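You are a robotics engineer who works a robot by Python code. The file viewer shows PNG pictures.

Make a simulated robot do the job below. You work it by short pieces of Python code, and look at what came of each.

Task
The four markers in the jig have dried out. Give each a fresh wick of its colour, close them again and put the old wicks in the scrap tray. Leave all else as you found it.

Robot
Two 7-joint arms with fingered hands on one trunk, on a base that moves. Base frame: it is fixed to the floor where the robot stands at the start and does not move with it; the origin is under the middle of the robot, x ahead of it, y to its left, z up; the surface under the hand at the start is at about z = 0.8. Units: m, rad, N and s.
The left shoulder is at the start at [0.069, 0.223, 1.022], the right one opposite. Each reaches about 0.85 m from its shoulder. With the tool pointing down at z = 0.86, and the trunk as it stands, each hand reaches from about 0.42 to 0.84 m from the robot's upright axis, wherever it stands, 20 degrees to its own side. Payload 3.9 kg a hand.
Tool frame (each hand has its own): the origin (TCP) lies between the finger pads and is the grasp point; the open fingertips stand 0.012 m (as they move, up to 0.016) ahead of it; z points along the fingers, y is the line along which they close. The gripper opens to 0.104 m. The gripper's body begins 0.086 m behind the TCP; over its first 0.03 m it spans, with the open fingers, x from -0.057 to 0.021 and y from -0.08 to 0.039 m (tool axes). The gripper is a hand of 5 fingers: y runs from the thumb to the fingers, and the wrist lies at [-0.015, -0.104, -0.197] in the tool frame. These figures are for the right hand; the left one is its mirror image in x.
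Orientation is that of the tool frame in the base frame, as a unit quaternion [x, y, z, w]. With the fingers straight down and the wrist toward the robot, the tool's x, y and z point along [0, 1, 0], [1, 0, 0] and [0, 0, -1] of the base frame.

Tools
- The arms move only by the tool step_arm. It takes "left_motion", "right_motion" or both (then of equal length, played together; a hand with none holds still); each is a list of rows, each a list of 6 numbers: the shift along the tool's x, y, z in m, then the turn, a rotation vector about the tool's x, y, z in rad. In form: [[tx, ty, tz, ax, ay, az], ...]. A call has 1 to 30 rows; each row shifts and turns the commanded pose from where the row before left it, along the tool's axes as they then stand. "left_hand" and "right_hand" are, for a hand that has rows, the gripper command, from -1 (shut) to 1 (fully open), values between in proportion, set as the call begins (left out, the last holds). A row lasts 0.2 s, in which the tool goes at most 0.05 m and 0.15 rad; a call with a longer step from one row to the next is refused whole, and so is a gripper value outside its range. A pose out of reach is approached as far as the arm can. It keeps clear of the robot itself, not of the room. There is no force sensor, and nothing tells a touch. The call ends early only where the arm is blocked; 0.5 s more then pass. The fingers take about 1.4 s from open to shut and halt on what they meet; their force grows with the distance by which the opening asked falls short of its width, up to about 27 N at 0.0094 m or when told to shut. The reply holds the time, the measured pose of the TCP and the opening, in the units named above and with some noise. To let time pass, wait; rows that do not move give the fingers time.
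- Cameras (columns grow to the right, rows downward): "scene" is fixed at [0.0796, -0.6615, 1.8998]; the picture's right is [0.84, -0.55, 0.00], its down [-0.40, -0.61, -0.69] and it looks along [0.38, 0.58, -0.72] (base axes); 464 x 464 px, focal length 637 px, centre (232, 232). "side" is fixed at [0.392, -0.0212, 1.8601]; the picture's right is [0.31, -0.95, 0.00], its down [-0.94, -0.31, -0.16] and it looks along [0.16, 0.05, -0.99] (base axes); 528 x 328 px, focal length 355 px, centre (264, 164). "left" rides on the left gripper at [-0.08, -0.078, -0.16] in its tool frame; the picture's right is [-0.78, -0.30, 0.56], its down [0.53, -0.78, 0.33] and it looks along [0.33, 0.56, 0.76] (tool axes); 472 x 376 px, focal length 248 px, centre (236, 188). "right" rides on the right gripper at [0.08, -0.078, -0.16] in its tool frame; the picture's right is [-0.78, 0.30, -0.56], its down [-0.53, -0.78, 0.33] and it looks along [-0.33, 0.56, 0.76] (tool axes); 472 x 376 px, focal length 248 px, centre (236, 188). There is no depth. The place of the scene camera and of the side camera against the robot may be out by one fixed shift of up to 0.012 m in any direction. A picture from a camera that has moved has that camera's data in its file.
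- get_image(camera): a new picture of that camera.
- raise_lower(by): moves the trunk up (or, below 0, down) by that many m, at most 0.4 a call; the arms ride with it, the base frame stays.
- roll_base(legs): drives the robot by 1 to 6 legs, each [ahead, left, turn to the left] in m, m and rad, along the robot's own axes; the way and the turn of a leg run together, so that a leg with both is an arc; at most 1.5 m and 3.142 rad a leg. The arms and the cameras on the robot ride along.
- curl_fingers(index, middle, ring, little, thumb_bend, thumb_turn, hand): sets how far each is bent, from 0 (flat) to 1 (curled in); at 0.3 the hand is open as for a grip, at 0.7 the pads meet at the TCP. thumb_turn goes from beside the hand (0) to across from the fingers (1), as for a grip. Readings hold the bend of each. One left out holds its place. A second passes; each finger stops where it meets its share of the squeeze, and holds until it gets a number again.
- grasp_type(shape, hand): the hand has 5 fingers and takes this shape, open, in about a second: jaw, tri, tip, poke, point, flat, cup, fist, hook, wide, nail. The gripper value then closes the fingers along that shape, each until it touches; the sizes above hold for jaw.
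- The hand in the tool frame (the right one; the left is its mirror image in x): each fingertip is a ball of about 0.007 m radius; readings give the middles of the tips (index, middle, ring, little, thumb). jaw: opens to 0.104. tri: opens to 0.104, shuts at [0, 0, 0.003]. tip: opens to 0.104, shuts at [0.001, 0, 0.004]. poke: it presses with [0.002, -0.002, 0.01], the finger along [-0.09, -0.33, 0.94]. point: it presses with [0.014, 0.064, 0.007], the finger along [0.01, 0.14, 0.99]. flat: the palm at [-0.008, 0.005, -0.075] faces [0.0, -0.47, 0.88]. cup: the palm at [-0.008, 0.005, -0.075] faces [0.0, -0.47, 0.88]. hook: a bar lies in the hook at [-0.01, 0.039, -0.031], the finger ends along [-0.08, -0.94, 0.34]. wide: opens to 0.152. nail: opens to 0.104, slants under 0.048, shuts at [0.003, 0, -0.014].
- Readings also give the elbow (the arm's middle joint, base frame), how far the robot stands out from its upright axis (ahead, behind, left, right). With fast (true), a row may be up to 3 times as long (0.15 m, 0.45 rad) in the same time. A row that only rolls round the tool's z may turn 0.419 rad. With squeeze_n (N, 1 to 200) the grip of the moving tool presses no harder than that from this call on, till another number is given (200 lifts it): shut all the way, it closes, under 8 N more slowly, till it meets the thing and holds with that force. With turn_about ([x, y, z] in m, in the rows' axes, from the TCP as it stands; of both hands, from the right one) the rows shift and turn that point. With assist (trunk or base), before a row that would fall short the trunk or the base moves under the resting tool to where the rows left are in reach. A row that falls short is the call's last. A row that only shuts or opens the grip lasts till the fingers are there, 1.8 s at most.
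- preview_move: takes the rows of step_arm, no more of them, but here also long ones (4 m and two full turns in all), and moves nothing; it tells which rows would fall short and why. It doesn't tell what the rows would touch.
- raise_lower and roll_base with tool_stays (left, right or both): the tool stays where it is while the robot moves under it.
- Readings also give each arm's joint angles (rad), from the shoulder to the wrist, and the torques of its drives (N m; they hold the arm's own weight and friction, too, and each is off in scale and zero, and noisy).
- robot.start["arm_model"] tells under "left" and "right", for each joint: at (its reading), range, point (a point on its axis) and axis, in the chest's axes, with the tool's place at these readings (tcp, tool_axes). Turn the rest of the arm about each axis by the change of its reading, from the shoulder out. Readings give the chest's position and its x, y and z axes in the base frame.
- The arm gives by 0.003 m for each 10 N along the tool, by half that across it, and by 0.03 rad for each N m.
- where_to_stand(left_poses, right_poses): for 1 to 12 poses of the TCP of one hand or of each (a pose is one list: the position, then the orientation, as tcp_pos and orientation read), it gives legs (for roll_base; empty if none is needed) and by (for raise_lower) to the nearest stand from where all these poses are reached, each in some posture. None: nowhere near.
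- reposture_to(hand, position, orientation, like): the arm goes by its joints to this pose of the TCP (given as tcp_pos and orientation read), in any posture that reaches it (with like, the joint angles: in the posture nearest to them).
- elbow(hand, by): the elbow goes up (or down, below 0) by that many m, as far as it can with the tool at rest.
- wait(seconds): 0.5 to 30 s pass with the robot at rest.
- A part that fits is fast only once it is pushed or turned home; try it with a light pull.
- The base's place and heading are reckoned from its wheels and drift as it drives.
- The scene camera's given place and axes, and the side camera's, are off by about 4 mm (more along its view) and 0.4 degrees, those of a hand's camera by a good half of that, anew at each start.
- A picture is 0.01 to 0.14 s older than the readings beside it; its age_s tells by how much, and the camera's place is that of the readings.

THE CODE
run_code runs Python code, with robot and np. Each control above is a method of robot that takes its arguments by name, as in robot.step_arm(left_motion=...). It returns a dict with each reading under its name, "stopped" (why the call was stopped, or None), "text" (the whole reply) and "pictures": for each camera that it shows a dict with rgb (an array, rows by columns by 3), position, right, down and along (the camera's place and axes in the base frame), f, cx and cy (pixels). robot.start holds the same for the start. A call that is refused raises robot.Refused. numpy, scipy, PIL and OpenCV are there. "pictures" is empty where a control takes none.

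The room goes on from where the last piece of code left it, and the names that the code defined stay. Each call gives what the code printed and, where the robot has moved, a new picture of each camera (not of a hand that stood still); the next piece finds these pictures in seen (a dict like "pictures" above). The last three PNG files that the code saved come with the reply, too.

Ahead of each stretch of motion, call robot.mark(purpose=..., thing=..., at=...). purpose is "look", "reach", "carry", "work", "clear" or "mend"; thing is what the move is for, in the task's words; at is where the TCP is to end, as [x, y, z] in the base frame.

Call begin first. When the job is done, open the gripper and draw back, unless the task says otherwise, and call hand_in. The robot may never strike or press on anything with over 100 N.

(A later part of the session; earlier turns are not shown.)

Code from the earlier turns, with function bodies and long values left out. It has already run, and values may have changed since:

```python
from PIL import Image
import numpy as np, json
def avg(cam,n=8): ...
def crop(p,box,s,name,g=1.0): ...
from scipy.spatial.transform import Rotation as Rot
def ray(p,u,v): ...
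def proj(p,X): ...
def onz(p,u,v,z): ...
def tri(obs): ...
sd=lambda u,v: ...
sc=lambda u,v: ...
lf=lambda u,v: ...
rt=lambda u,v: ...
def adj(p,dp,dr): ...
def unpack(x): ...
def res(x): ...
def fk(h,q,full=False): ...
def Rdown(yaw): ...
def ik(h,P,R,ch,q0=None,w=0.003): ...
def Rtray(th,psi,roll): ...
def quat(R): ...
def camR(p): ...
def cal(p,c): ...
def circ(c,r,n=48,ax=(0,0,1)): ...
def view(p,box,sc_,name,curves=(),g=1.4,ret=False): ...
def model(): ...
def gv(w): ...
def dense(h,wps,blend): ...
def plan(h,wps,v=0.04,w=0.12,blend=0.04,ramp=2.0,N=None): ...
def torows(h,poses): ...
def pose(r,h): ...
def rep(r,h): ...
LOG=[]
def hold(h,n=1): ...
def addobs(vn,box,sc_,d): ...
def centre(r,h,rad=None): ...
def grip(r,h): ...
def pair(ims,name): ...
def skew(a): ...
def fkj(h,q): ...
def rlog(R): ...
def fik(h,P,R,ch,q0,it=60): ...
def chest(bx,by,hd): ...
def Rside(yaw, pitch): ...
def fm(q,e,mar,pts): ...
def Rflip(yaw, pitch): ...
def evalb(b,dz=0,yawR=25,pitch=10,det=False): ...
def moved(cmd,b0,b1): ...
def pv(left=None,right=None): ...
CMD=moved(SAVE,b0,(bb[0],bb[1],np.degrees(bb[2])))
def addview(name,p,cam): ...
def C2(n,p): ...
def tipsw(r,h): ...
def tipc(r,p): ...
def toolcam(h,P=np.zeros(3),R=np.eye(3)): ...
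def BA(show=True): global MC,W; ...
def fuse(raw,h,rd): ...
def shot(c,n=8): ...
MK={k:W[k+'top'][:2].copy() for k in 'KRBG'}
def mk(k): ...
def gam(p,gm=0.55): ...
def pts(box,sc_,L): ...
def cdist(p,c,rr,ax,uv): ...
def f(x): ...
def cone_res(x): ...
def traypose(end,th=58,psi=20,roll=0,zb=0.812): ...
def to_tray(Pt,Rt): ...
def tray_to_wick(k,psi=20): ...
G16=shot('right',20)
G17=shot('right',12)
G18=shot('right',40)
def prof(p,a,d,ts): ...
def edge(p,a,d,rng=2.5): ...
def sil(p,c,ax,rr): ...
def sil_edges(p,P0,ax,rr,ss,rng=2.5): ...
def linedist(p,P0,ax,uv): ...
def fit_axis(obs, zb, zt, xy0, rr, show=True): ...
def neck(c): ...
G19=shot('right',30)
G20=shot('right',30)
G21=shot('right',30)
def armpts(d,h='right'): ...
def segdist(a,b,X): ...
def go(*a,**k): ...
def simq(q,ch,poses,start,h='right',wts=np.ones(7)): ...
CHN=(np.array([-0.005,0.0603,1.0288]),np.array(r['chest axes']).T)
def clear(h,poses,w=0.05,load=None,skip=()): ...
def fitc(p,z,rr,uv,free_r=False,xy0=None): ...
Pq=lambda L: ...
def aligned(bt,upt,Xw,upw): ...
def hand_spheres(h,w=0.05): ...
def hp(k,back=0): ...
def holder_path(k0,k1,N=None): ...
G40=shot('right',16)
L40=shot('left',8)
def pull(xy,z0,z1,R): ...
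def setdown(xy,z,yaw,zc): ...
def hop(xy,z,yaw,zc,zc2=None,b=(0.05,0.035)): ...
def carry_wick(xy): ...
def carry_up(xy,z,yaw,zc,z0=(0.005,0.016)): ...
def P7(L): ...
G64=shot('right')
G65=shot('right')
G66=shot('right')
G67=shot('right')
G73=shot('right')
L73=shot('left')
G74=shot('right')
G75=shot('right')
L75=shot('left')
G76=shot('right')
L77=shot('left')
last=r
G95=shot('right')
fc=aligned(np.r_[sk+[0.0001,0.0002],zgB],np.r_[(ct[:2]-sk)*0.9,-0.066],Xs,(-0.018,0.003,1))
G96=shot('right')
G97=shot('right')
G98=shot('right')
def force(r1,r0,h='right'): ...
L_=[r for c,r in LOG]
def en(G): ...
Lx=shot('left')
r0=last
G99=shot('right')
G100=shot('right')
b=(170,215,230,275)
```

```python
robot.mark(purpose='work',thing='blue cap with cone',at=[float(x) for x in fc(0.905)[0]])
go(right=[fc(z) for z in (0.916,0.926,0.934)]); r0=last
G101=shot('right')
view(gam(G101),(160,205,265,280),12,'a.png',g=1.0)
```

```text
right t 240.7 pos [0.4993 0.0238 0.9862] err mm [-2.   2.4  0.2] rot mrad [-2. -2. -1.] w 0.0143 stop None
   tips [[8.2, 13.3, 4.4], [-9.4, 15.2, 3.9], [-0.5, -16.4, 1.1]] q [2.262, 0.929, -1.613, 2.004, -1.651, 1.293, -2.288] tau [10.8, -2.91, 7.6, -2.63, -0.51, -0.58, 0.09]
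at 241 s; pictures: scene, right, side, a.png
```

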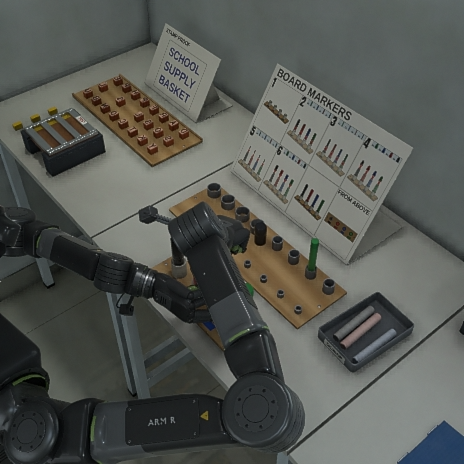

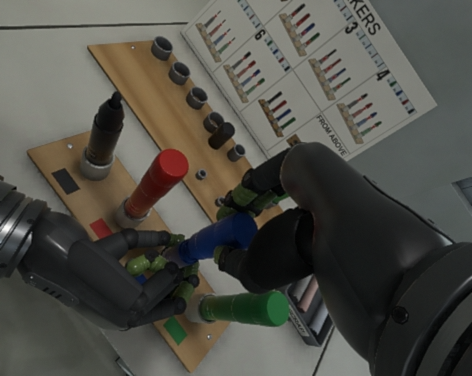

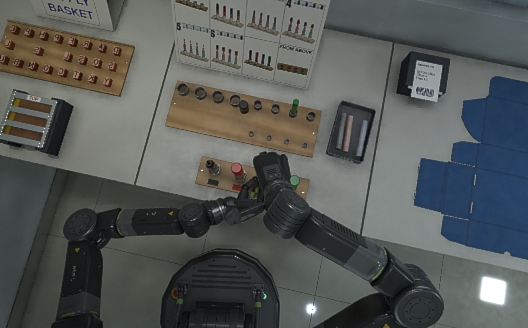

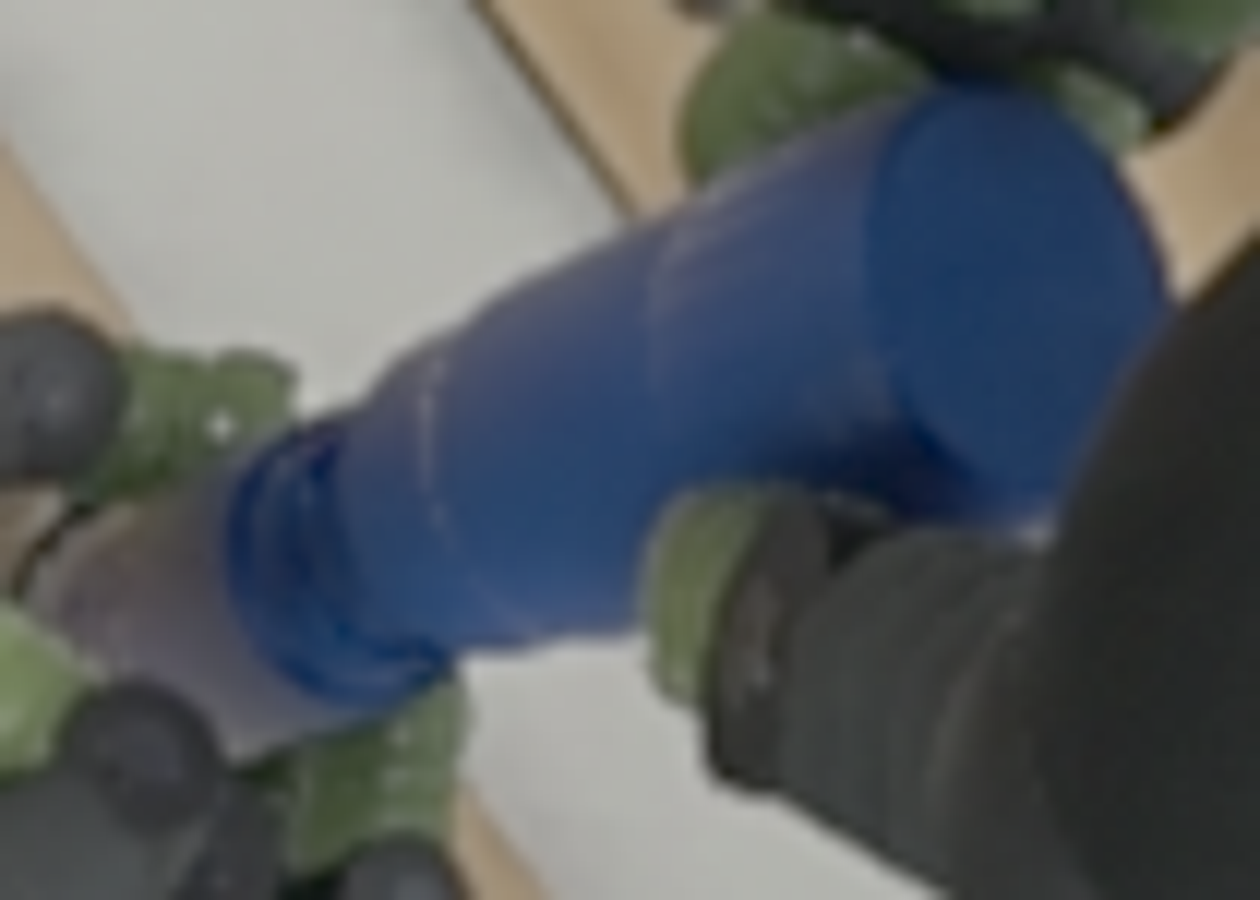

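```python
T=G101['tool']; bx=(160,205); zs=0.9862-0.905
for zg in (0.052,0.050,0.048):
    sk,_,e1=fitc(T,zg,0.0127,pts(bx,12,[(333,490),(342,440),(372,392),(410,356),(342,550),(372,610),(420,645),(490,655)]))
    ct,rt,e3=fitc(T,zg-0.066,0.0122,pts(bx,12,[(865,250),(875,170),(910,110),(970,85),(1040,100),(1110,160),(1160,260),(880,360),(925,440),(1000,490)]),free_r=True)
    print(zg,sk,ct,rt,e1,e3,'tilt deg',np.degrees((ct-sk)/0.066))
T95=G95['tool']
print('ref',fitc(T95,0.052-0.066,0.0122,pts(bx,12,[(797,250),(808,175),(850,115),(920,92),(985,102),(1055,160),(1115,270),(812,360),(860,440),(940,490)]),free_r=True))
sh,_,e2=fitc(T,zs,0.0123,pts(bx,12,[(225,545),(235,490),(270,445),(325,418),(240,620),(280,680),(335,708),(390,710)]))
p,R=CMD['right']; print('shoulder',sh,e2,p+R@np.r_[sh,zs],onz(G101,*proj(T,np.r_[sh,zs]),0.905))
zg=0.050
sk,_,e1=fitc(T,zg,0.0127,pts(bx,12,[(333,490),(342,440),(372,392),(410,356),(342,550),(372,610),(420,645),(490,655)]))
ct,rt,e3=fitc(T,zg-0.066,0.0122,pts(bx,12,[(865,250),(875,170),(910,110),(970,85),(1040,100),(1110,160),(1160,260),(880,360),(925,440),(1000,490)]),free_r=True)
view(gam(T),(160,205,265,280),12,'a.png',g=1.0,curves=[circ([*sk,zg],0.0127),circ([*ct,zg-0.066],rt),circ([*sh,zs],0.0123)])
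view(gam(G101),(110,170,300,340),6,'b.png',g=1.0,curves=sum([[circ([*MK[k],0.811],0.0172),circ([*MK[k],0.849],0.0172),circ([*MK[k],0.849],0.0135)] for k in 'RBG'],[])+[circ([*MK['B'],0.905],0.0123),circ([*MK['G'],0.971],0.012)])
Lx=shot('left'); view(gam(Lx),(160,150,330,300),6,'c.png',g=1.0,curves=[circ([*MK['B'],z],0.0172) for z in (0.811,0.849)]+[circ([*MK['B'],z],0.0123) for z in (0.86,0.88)])
```

```text
0.052 [-0.0008 -0.0015] [-0.0032  0.0028] 0.012360012888677194 0.7425522719458321 1.061923128977754 tilt deg [-2.0393  3.7802]
0.05 [-0.0002 -0.0021] [-0.002   0.0017] 0.012192433823040192 0.8314480758839393 1.0619231929912645 tilt deg [-1.6171  3.3608]
0.048 [ 0.0005 -0.0028] [-0.0009  0.0006] 0.012024854910390775 0.9156098320840552 1.0619231138547742 tilt deg [-1.1928  2.9397]
ref (array([0.0006, 0.0005]), np.float64(0.012335263655025273), np.float64(0.5752950328705106))
shoulder [-0.0034 -0.0013] 0.4615920197867182 [0.503  0.0198 0.9048] [0.5009 0.0222 0.905 ]
at 241 s; pictures: a.png, b.png, c.png
```

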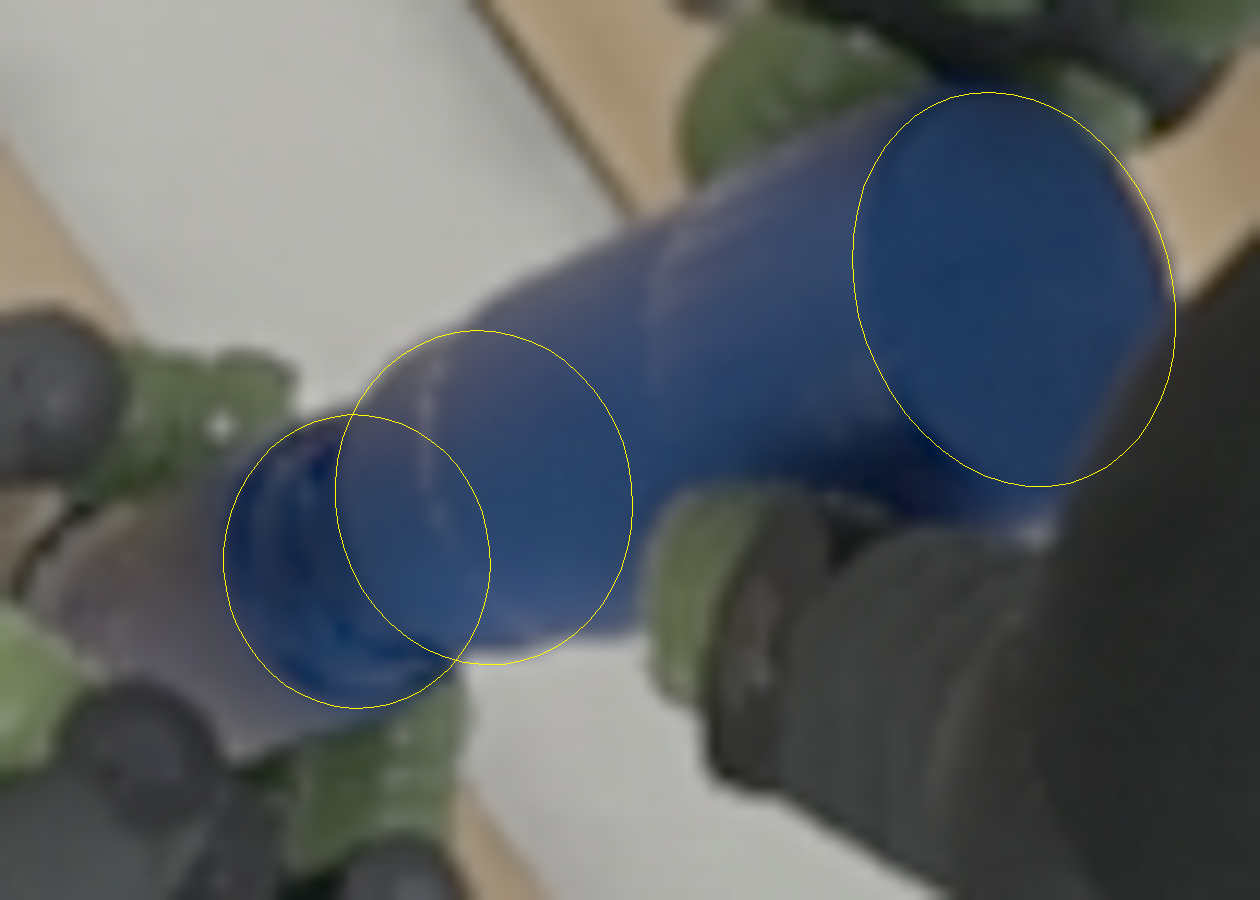

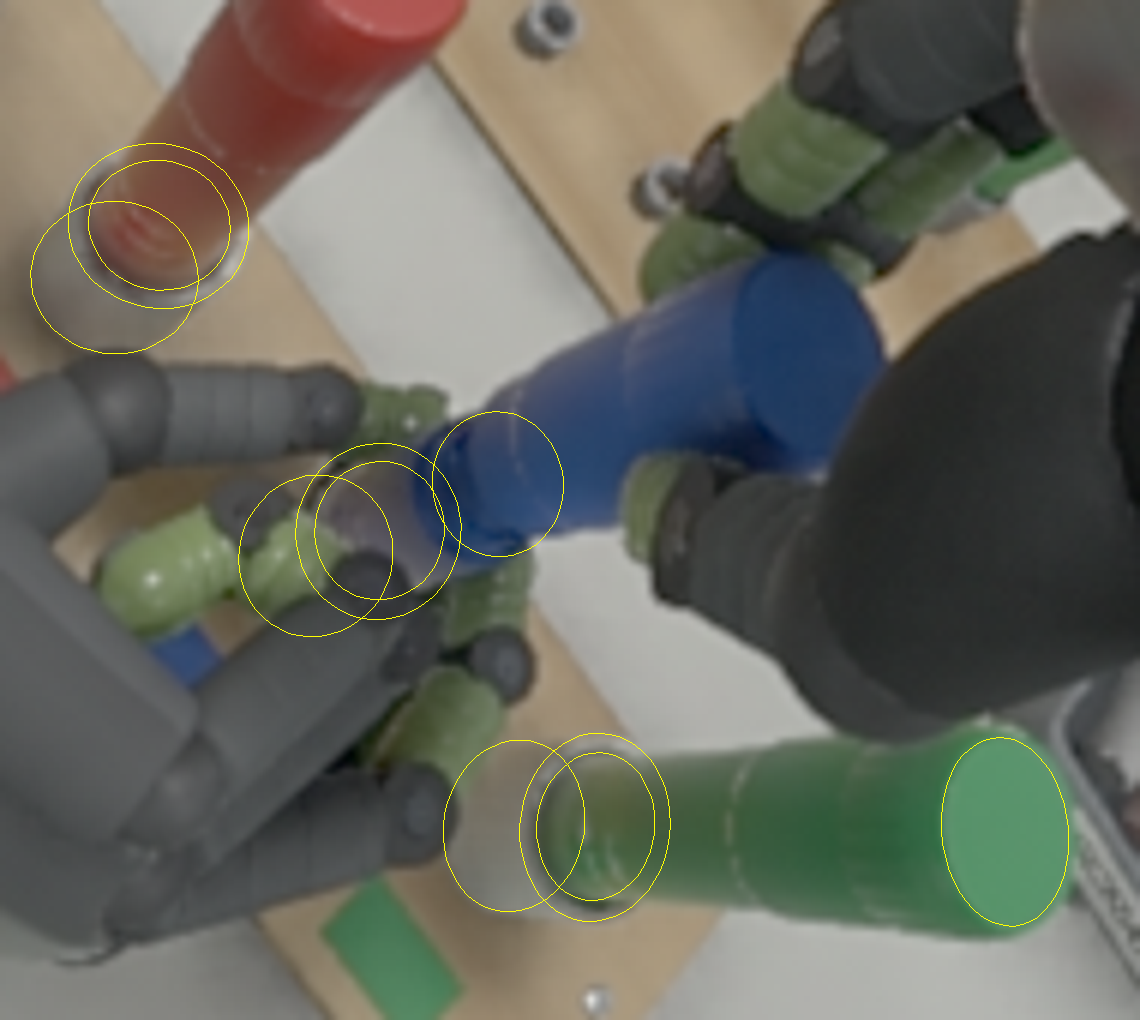

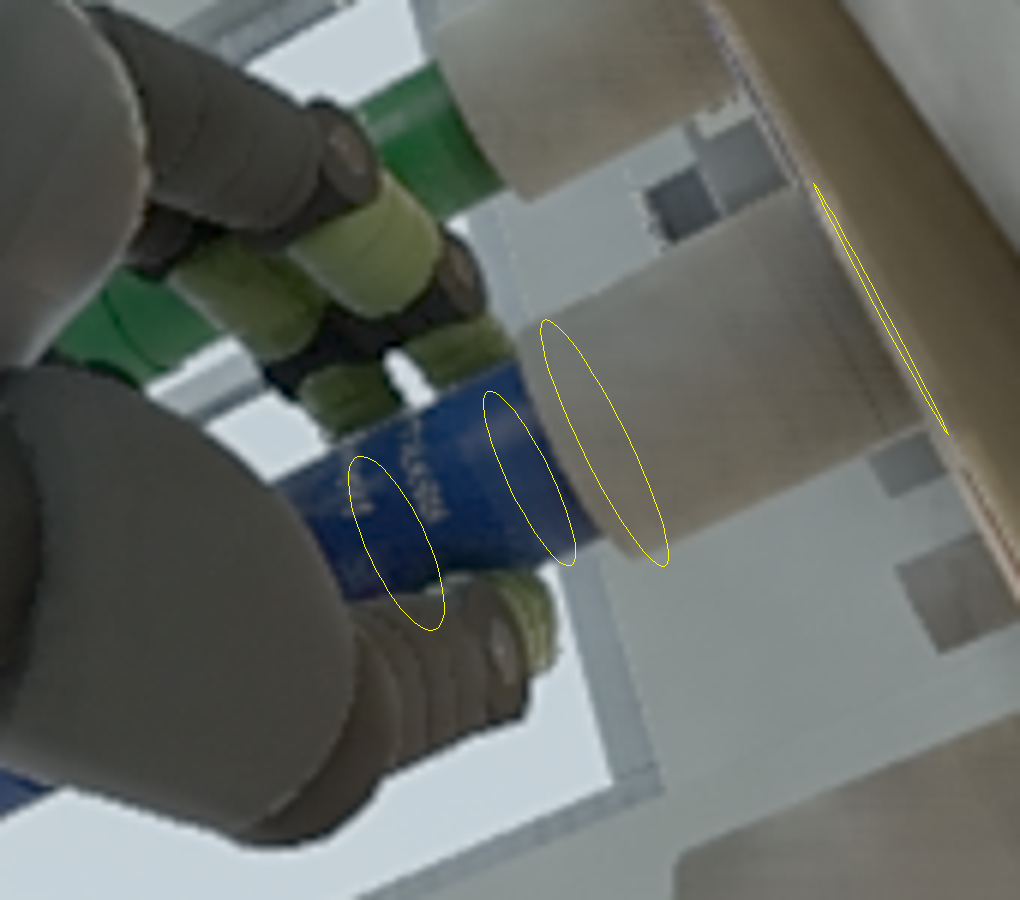

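```python
fc=aligned(np.r_[-0.0002,-0.0020,0.050],np.r_[-0.0018,0.0033,-0.066],np.array([0.5030,0.0214,0.905]),(-0.05,0.013,1))
print(np.degrees(Rot.from_matrix(fc(0.93)[1]@CMD['right'][1].T).as_rotvec()))
pr=[fc(z) for z in (0.934,0.929,0.921,0.914,0.9095)]
c=clear('right',pr,w=0.03,skip=('mB',)); assert c>0.012
go(right=pr,rh=-1,sq=15); r0=last
G102=shot('right')
b=(170,215,230,275)
pair([view(en(G),b,8,'',g=1.0,ret=True) for G in (G96,G100,G102)],'a.png')
view(gam(G102),(160,205,265,280),12,'b.png',g=1.0)
```

```text
[-1.9237 -5.3934 -0.0261]
right 5 rows; nearest: [('mG', 32, 'row', 4, 's', 59), ('mR', 32, 'row', 4, 's', 2), ('sockB', 98, 'row', 4, 's', 20), ('sockR', 108, 'row', 4, 's', 0)]
   forearm 170 mm from G (row 4), table 281 mm; end elbow [ 0.341 -0.336  1.113] margin 0.40 j4
right t 242.5 pos [0.498  0.0234 0.9581] err mm [-1.   0.2 -1.3] rot mrad [ 1. -3. -3.] w 0.0144 stop None
   tips [[10.0, 11.7, 3.8], [-8.9, 14.2, 3.9], [-0.4, -17.7, 3.1]] q [2.225, 0.941, -1.648, 2.119, -1.826, 1.269, -2.196] tau [10.59, -3.33, 7.07, -1.5, -0.75, -0.42, 0.11]
at 242 s; pictures: scene, right, side, a.png, b.png
```

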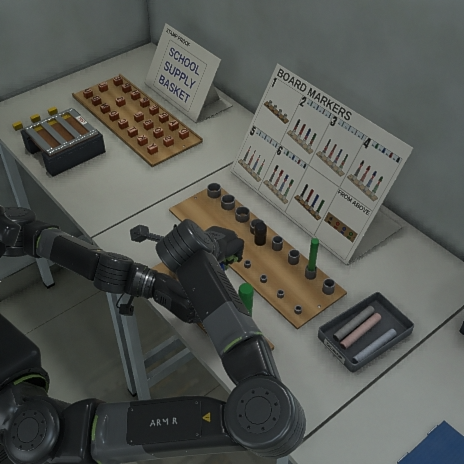

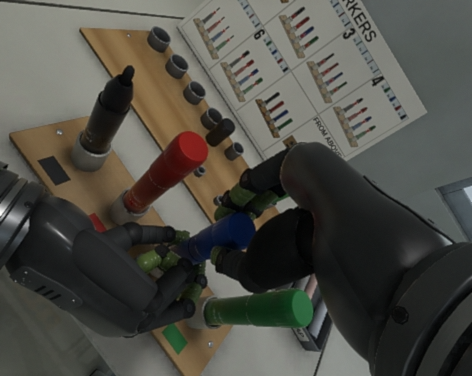

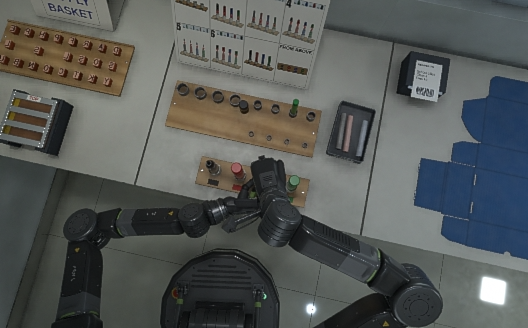

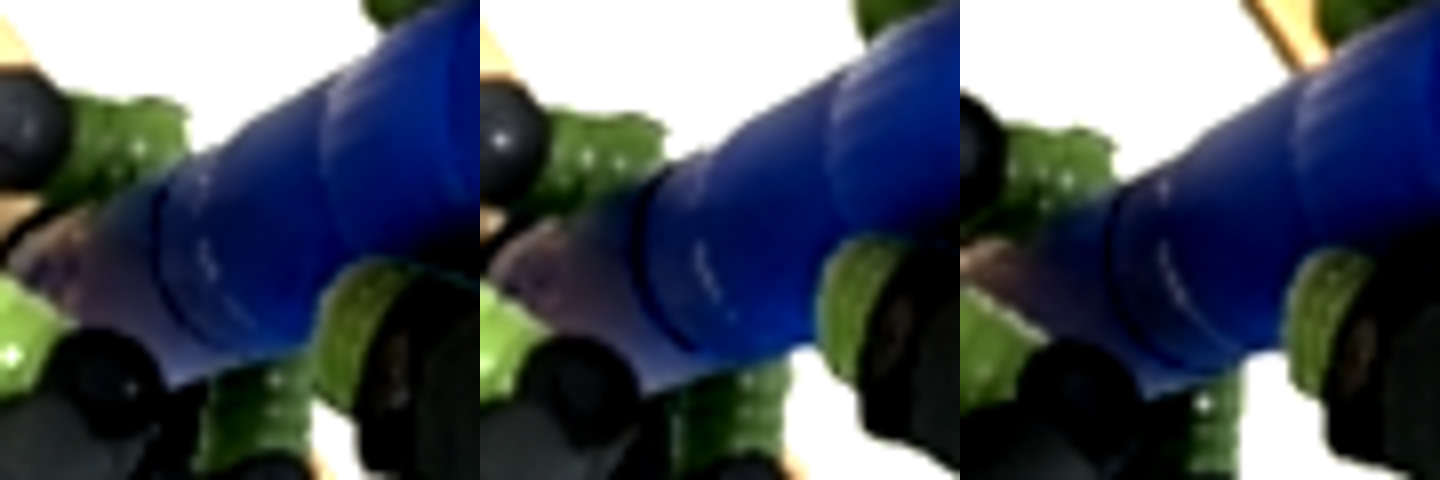

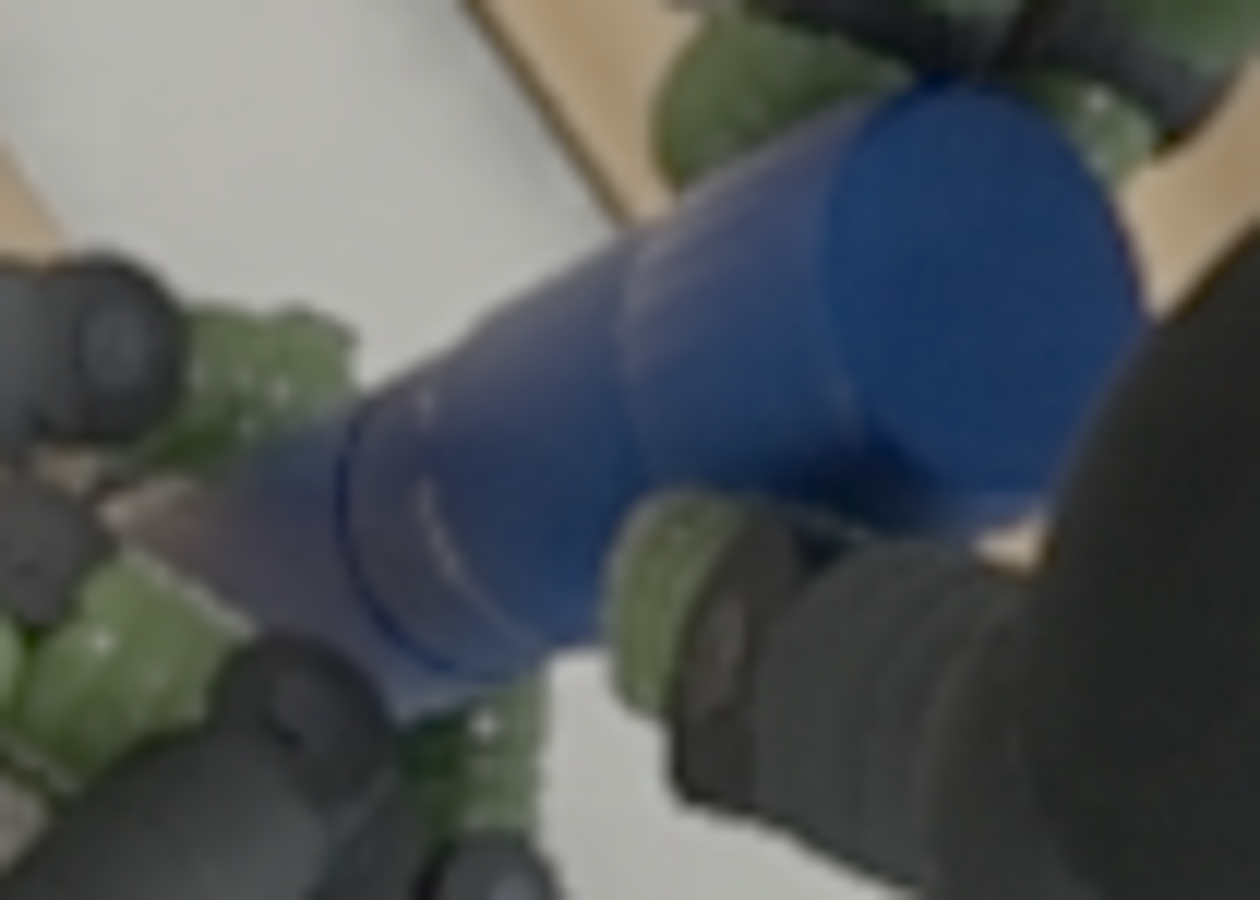

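```python
go(right=[fc(z) for z in (0.9065,0.9035,0.9005,0.8975,0.8975)])
Fp=force(last,r0); print('F press',Fp)
G103=shot('right')
zn=0.8975-Fp[2]*0.00058; print(zn)
go(right=[fc(0.5*(0.8975+zn)),fc(zn)]); print('F',force(last,r0))
G104=shot('right')
b=(170,215,230,275)
pair([view(en(G),b,8,'',g=1.0,ret=True) for G in (G102,G103,G104)],'a.png')
b=(160,190,260,290)
pair([view(gam(G103),b,7,'',g=1.0,ret=True),view(gam(G104),b,7,'',g=1.0,ret=True)],'b.png')
```

```text
right t 243.6 pos [0.4995 0.0248 0.9537] err mm [-0.1  1.8  6.3] rot mrad [  5. -10.  -3.] w 0.0156 stop None
   tips [[9.3, 12.4, 3.9], [-10.0, 14.7, 4.4], [-1.1, -17.3, 2.7]] q [2.211, 0.941, -1.651, 2.121, -1.845, 1.26, -2.19] tau [4.88, -4.75, 2.52, 0.17, 1.03, 0.1, -0.02]
F press [ -1.9796   1.5762 -12.8632]
0.9049606562098456
right t 244.5 pos [0.4985 0.025  0.9557] err mm [-0.8  1.9  0.9] rot mrad [ 2. -1.  1.] w 0.0153 stop None
   tips [[9.3, 12.4, 3.9], [-10.0, 14.7, 4.4], [-1.2, -18.2, 3.4]] q [2.217, 0.939, -1.646, 2.114, -1.831, 1.269, -2.199] tau [9.56, -2.83, 6.24, -1.93, -0.26, -0.29, 0.18]
F [-0.5138 -0.074  -2.2245]
at 245 s; pictures: scene, side, a.png, b.png
```

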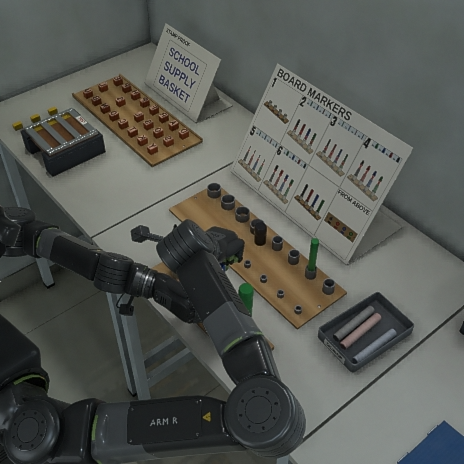

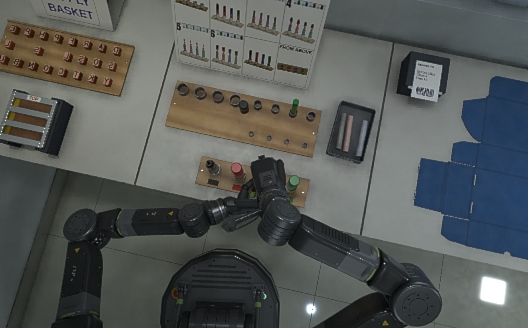

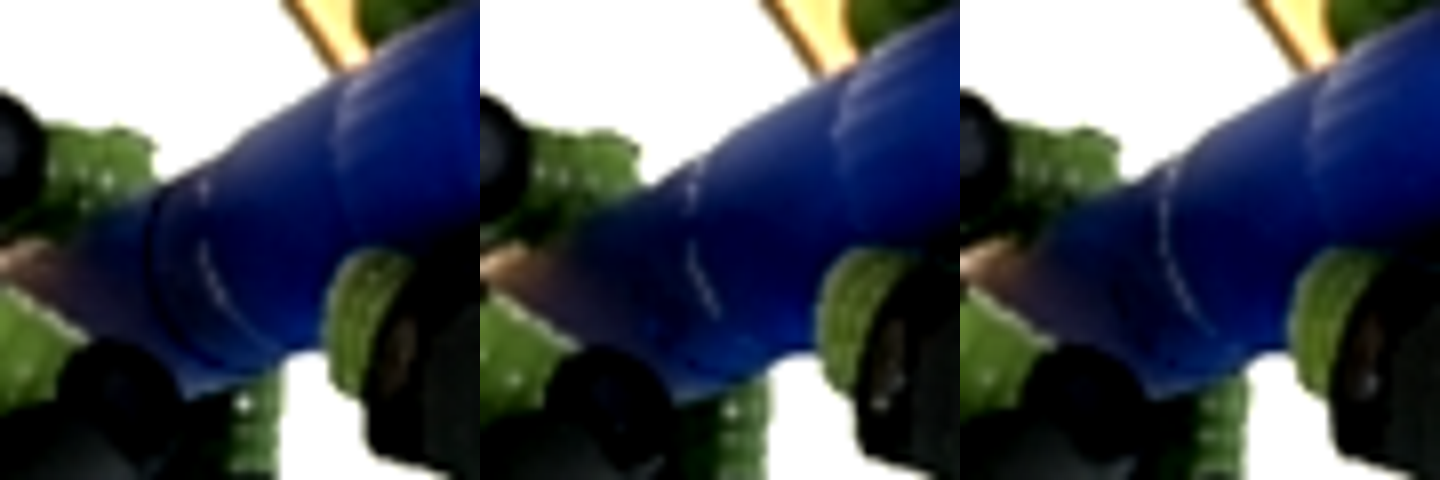

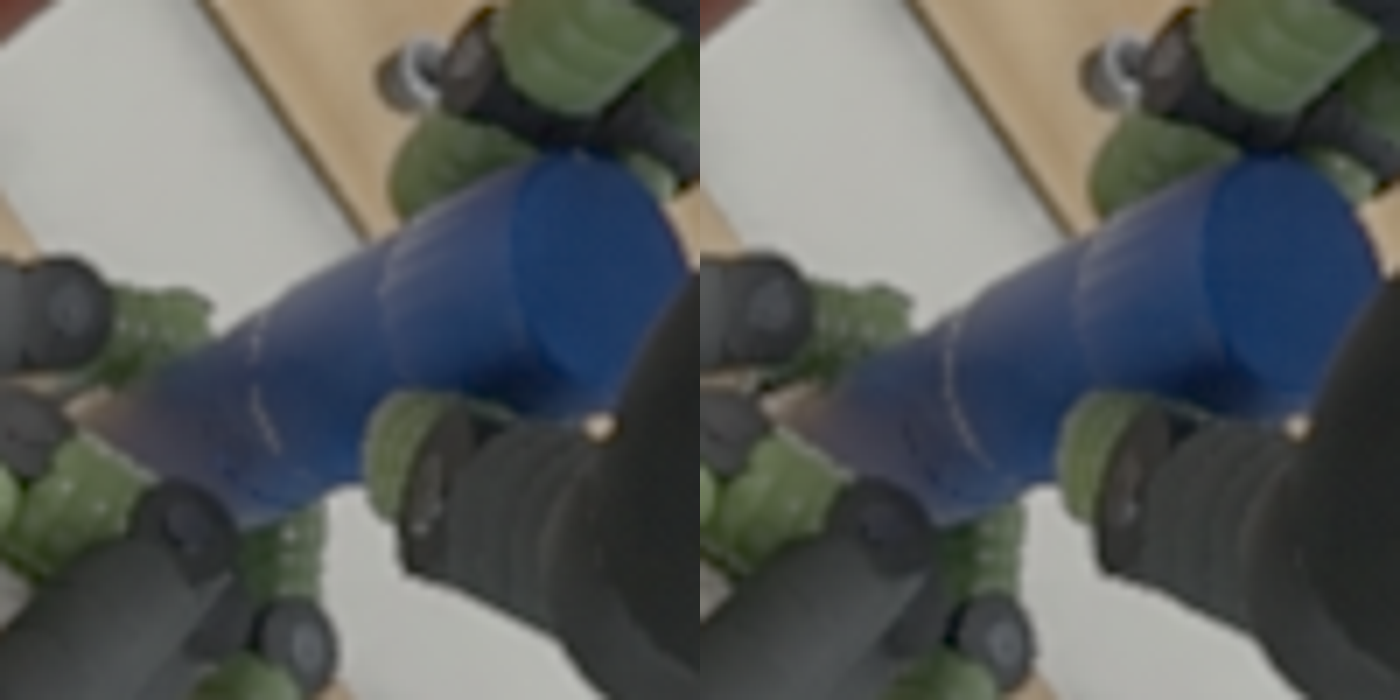

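```python
go(right=[fc(zn+0.0016),fc(zn+0.0033)]); print('F',force(last,r0))
G105=shot('right')
b=(170,215,230,275)
pair([view(en(G),b,8,'',g=1.0,ret=True) for G in (G102,G104,G105)],'a.png')
```

```text
right t 245.4 pos [0.4983 0.025  0.9572] err mm [-0.8  1.9 -0.9] rot mrad [ 0. -1.  1.] w 0.0152 stop None
   tips [[9.3, 12.4, 3.9], [-10.0, 14.7, 4.4], [-0.5, -18.1, 2.5]] q [2.244, 0.937, -1.674, 2.114, -1.819, 1.257, -2.197] tau [11.49, -3.62, 7.77, -2.66, -0.59, -0.4, 0.08]
F [-0.8571 -0.7093  1.9353]
at 245 s; pictures: scene, side, a.png
```

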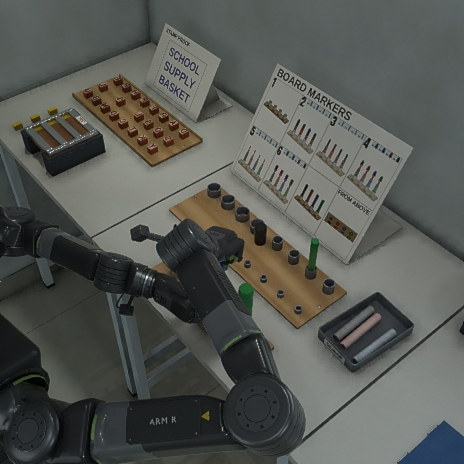

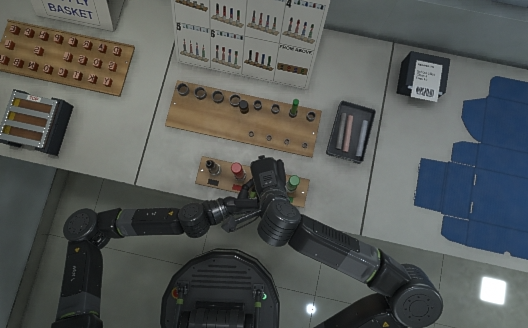

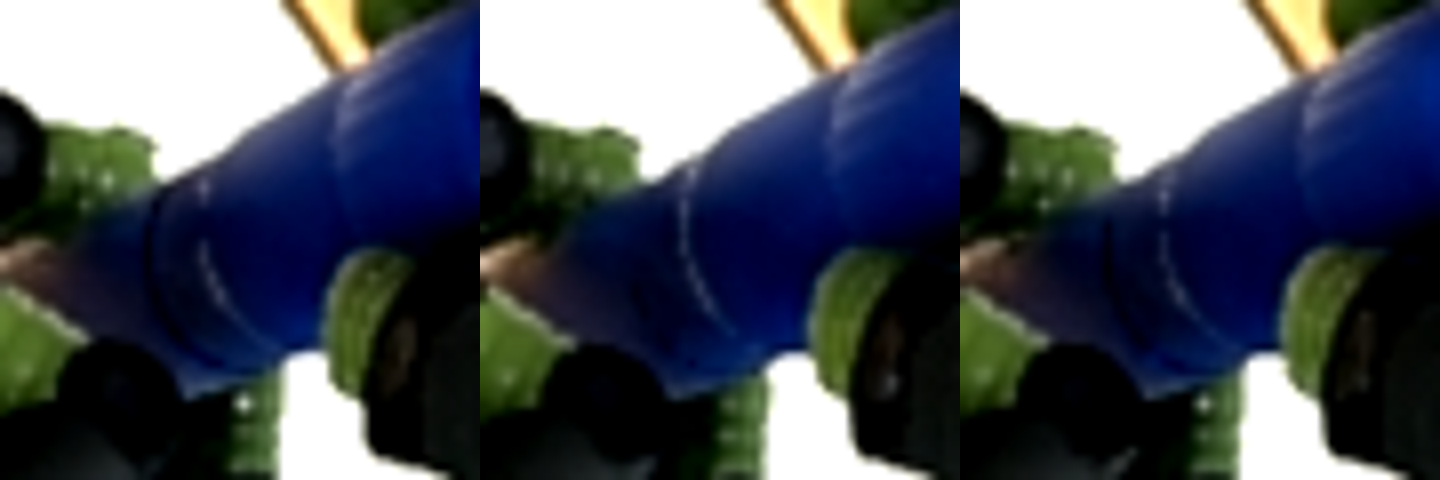

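```python
b=(182,225,212,270)
def en2(G,ch=2,g=3.0):
    q=dict(G); a=np.asarray(G['rgb']).astype(float).sum(2); 
    from scipy.ndimage import gaussian_filter
    hp_=a-gaussian_filter(a,2.0); q['rgb']=np.dstack([np.clip(128+hp_*g*2.5,0,255)]*3); return q
ims=[view(en2(G),b,7,'',g=1.0,ret=True) for G in (G75,G76,G97,G99,G103,G104,G105)]
ims2=[view(en2(G),(188,222,218,267),7,'',g=1.0,ret=True) for G in (G40,G64,G65,G66,G67,G73,G74)]
im=Image.new('RGB',(210*7,315*2))
for i,x in enumerate(ims): im.paste(x,(210*i,0))
for i,x in enumerate(ims2): im.paste(x,(210*i,315))
im.save('a.png')
b=(190,205,260,275)
pair([view(gam(G),b,4,'',g=1.0,ret=True) for G in (G16,G17,G18,G19,G20,G21)],'b.png')
b=(195,205,275,265)
pair([view(gam(G),b,4,'',g=1.0,ret=True) for G in (L40,L73,L75,L77,Lx)],'c.png')
for i in (20,21,31,32,33,34,35): print(i,LOG[i][1]['t'],np.round(LOG[i][0]['right'][0],4),LOG[i][1]['right_tcp_pos'],np.round(force(LOG[i][1],LOG[31][1]),1))
```

```text
20 47.0 [0.4889 0.1721 0.9245] [0.4893, 0.1707, 0.9257] [ 0.  -0.1 -1.7]
21 48.8 [0.4889 0.1721 0.945 ] [0.4882, 0.1731, 0.9439] [-1.3  1.1 -0. ]
31 70.2 [0.487  0.1735 1.016 ] [0.4864, 0.1729, 1.0166] [0. 0. 0.]
32 72.4 [0.4896 0.1731 0.9215] [0.4887, 0.1725, 0.9276] [  1.5   0.1 -10.5]
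33 73.3 [0.4896 0.1731 0.9305] [0.4896, 0.1723, 0.9303] [1.7 0.6 2.4]
34 74.1 [0.4896 0.1731 0.926 ] [0.4888, 0.1726, 0.9284] [ 2.1 -1.5 -1.2]
35 76.5 [0.4896 0.1731 0.926 ] [0.489, 0.1708, 0.9254] [-0.5 -0.3  0.1]
at 245 s; pictures: a.png, b.png, c.png
```

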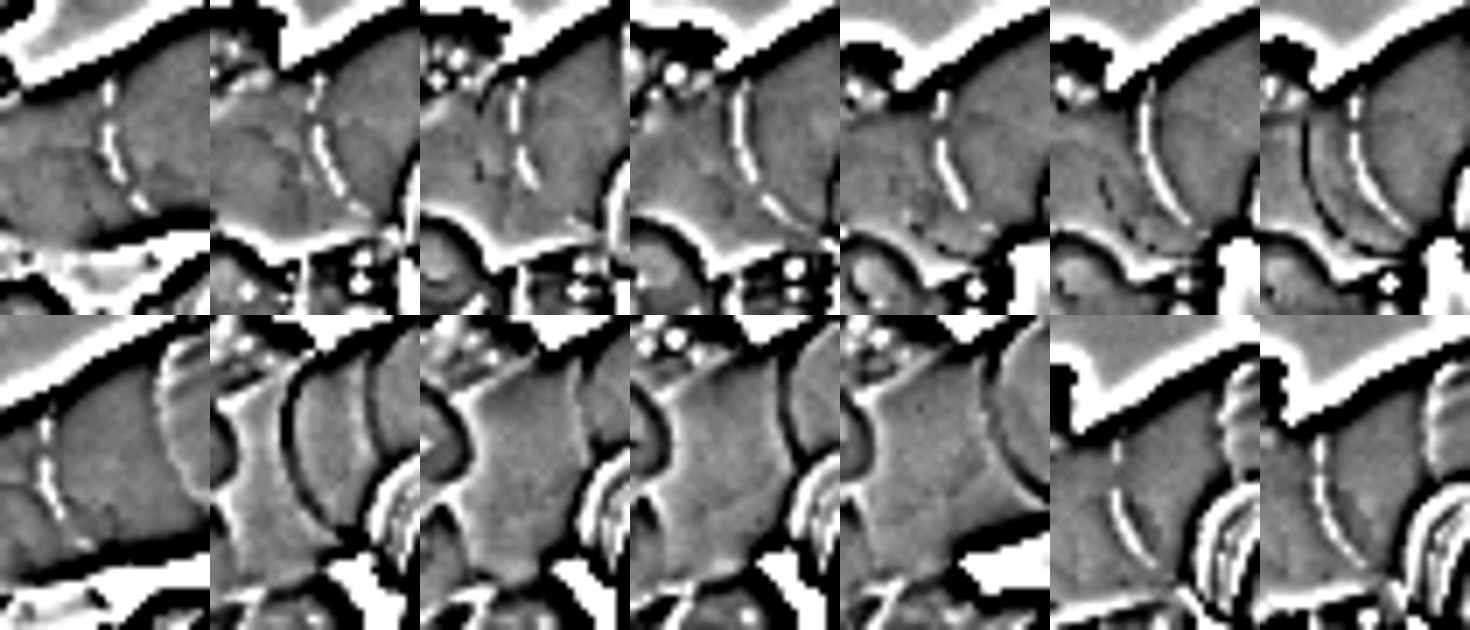

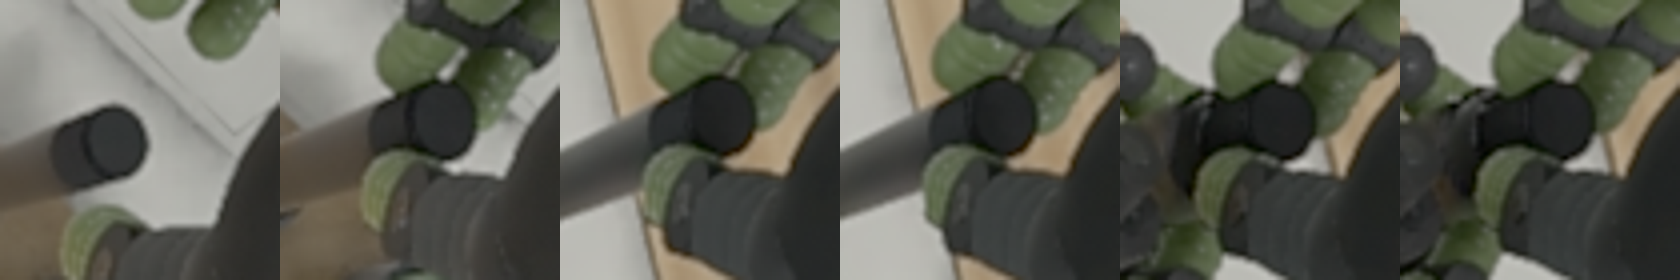

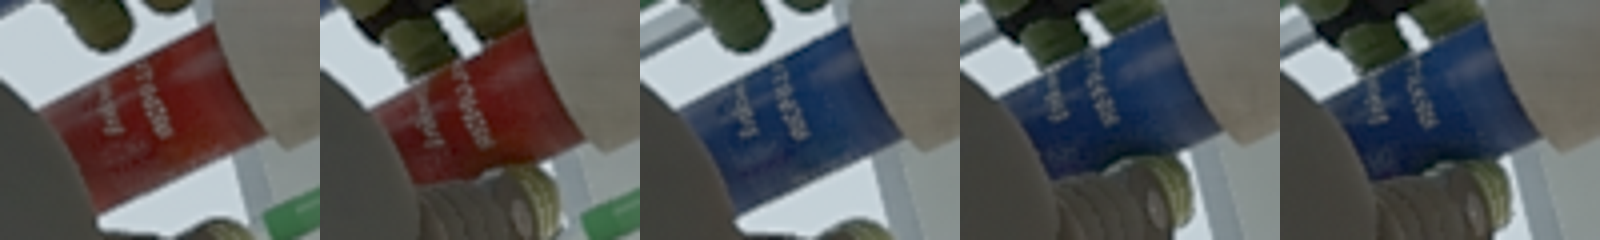

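```python
p_,R_=fc(0.905); X0=p_+R_@np.array([-0.0002,-0.0020,0.050])
Rn_=Rot.from_rotvec([np.radians(1.0),0,0]).as_matrix()@R_; upv=np.array([-0.05,-0.003,1])
fc=lambda z,X0=X0,Rn_=Rn_,upv=upv:(X0+[0,-0.0006,0]+upv*(z-0.905)-Rn_@np.array([-0.0002,-0.0020,0.050]),Rn_)
go(right=[fc(z) for z in (0.9075,0.904,0.900,0.8965,0.894,0.894)],rh=-1,sq=18)
Fp=force(last,r0); print('F press',Fp)
G106=shot('right',16)
b=(182,225,212,270)
pair([view(en2(G),b,9,'',g=1.0,ret=True) for G in (G76,G97,G99,G103,G106)],'a.png')
b=(160,190,260,290)
pair([view(gam(G103),b,7,'',g=1.0,ret=True),view(gam(G106),b,7,'',g=1.0,ret=True)],'b.png')
```

```text
right t 246.8 pos [0.4994 0.0241 0.9536] err mm [-0.4  2.4  9.7] rot mrad [  9. -12.  -2.] w 0.0154 stop None
   tips [[9.3, 12.4, 3.9], [-9.0, 13.8, 3.7], [-0.8, -17.4, 2.9]] q [2.222, 0.958, -1.672, 2.128, -1.85, 1.227, -2.183] tau [2.97, -4.48, 0.12, -0.22, 1.06, 0.66, -0.11]
F press [  0.5455   1.1183 -18.1227]
at 247 s; pictures: scene, right, side, a.png, b.png
```

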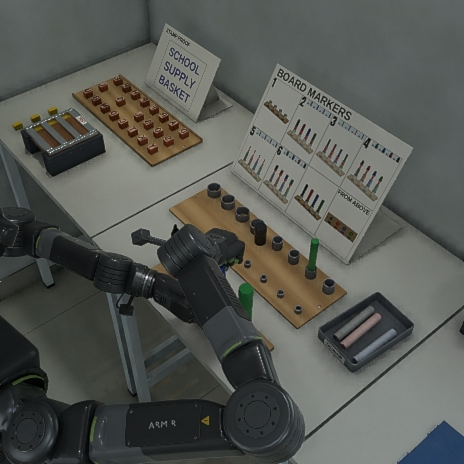

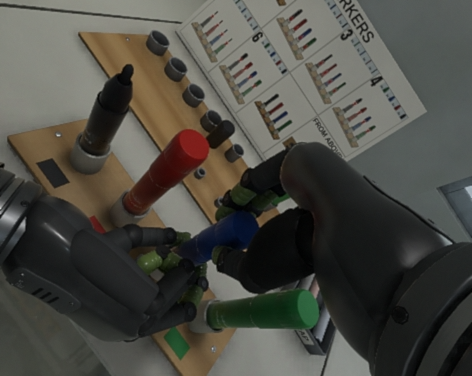

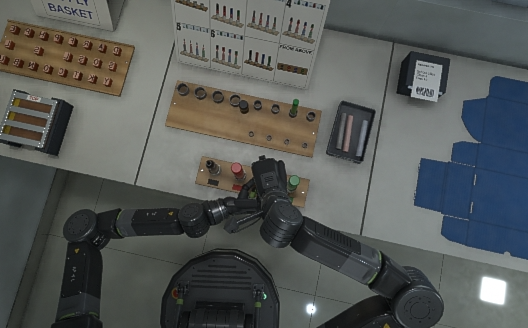

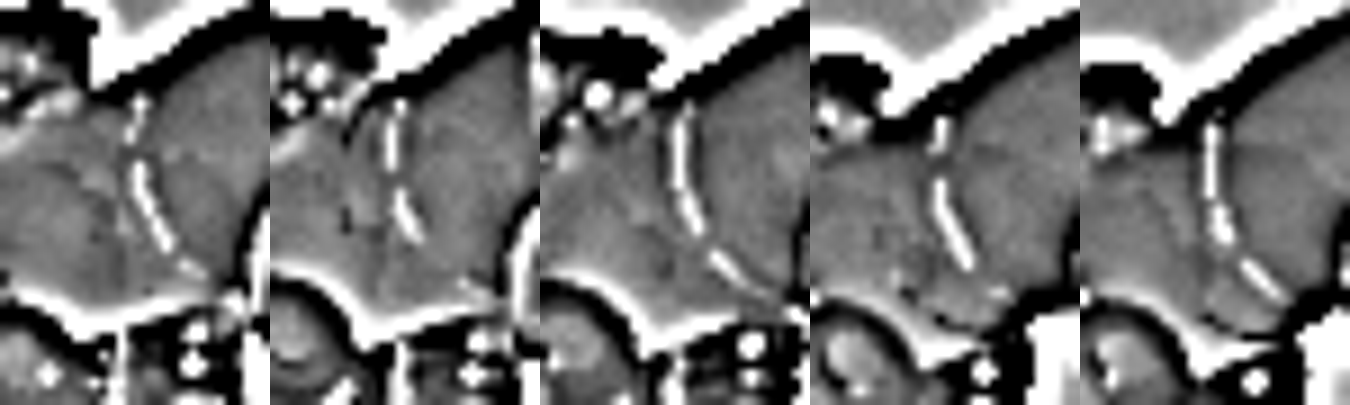

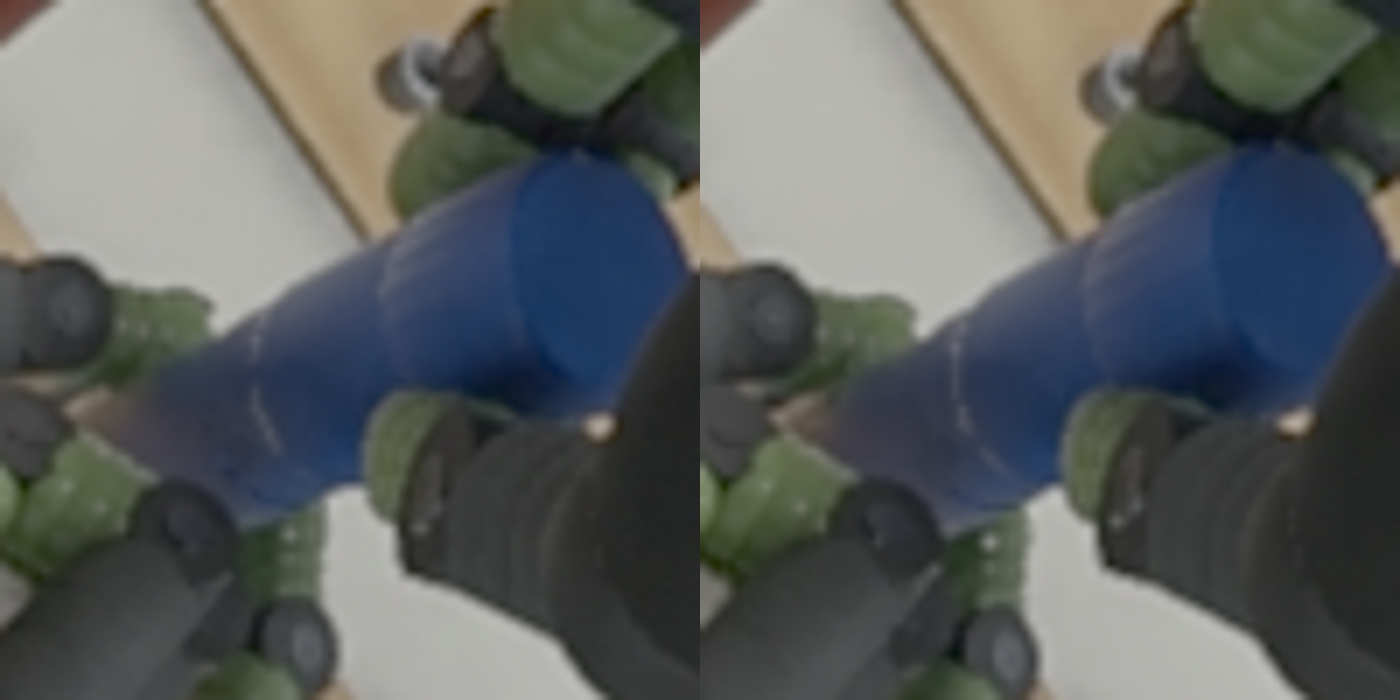

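```python
def cap_axis(G,Ltop,Ledge,bx=(160,190),sc=7,show=None):
    ct,rt,e1=fitc(G,0.971,0.0123,pts(bx,sc,Ltop))
    ce,re,e2=fitc(G,0.9175,0.0127,pts(bx,sc,Ledge))
    print('top',ct,'edge',ce,'tilt deg',np.degrees((ct-ce)/0.0535).round(1),'barrel lean by rim',np.degrees((ce-MK['B'])/0.0685).round(1),round(e1,2),round(e2,2))
    return ct,ce
b=(180,200,270,275)
im=Image.new('RGB',(90*8*2,75*8*2))
for i,G in enumerate((G75,G76,G99,G106)):
    q=en2(G,g=1.5); im.paste(view(q,b,8,'',g=1.0,ret=True),(720*(i%2),600*(i//2)))
im.save('a.png')
```

```text
at 247 s; pictures: a.png
```

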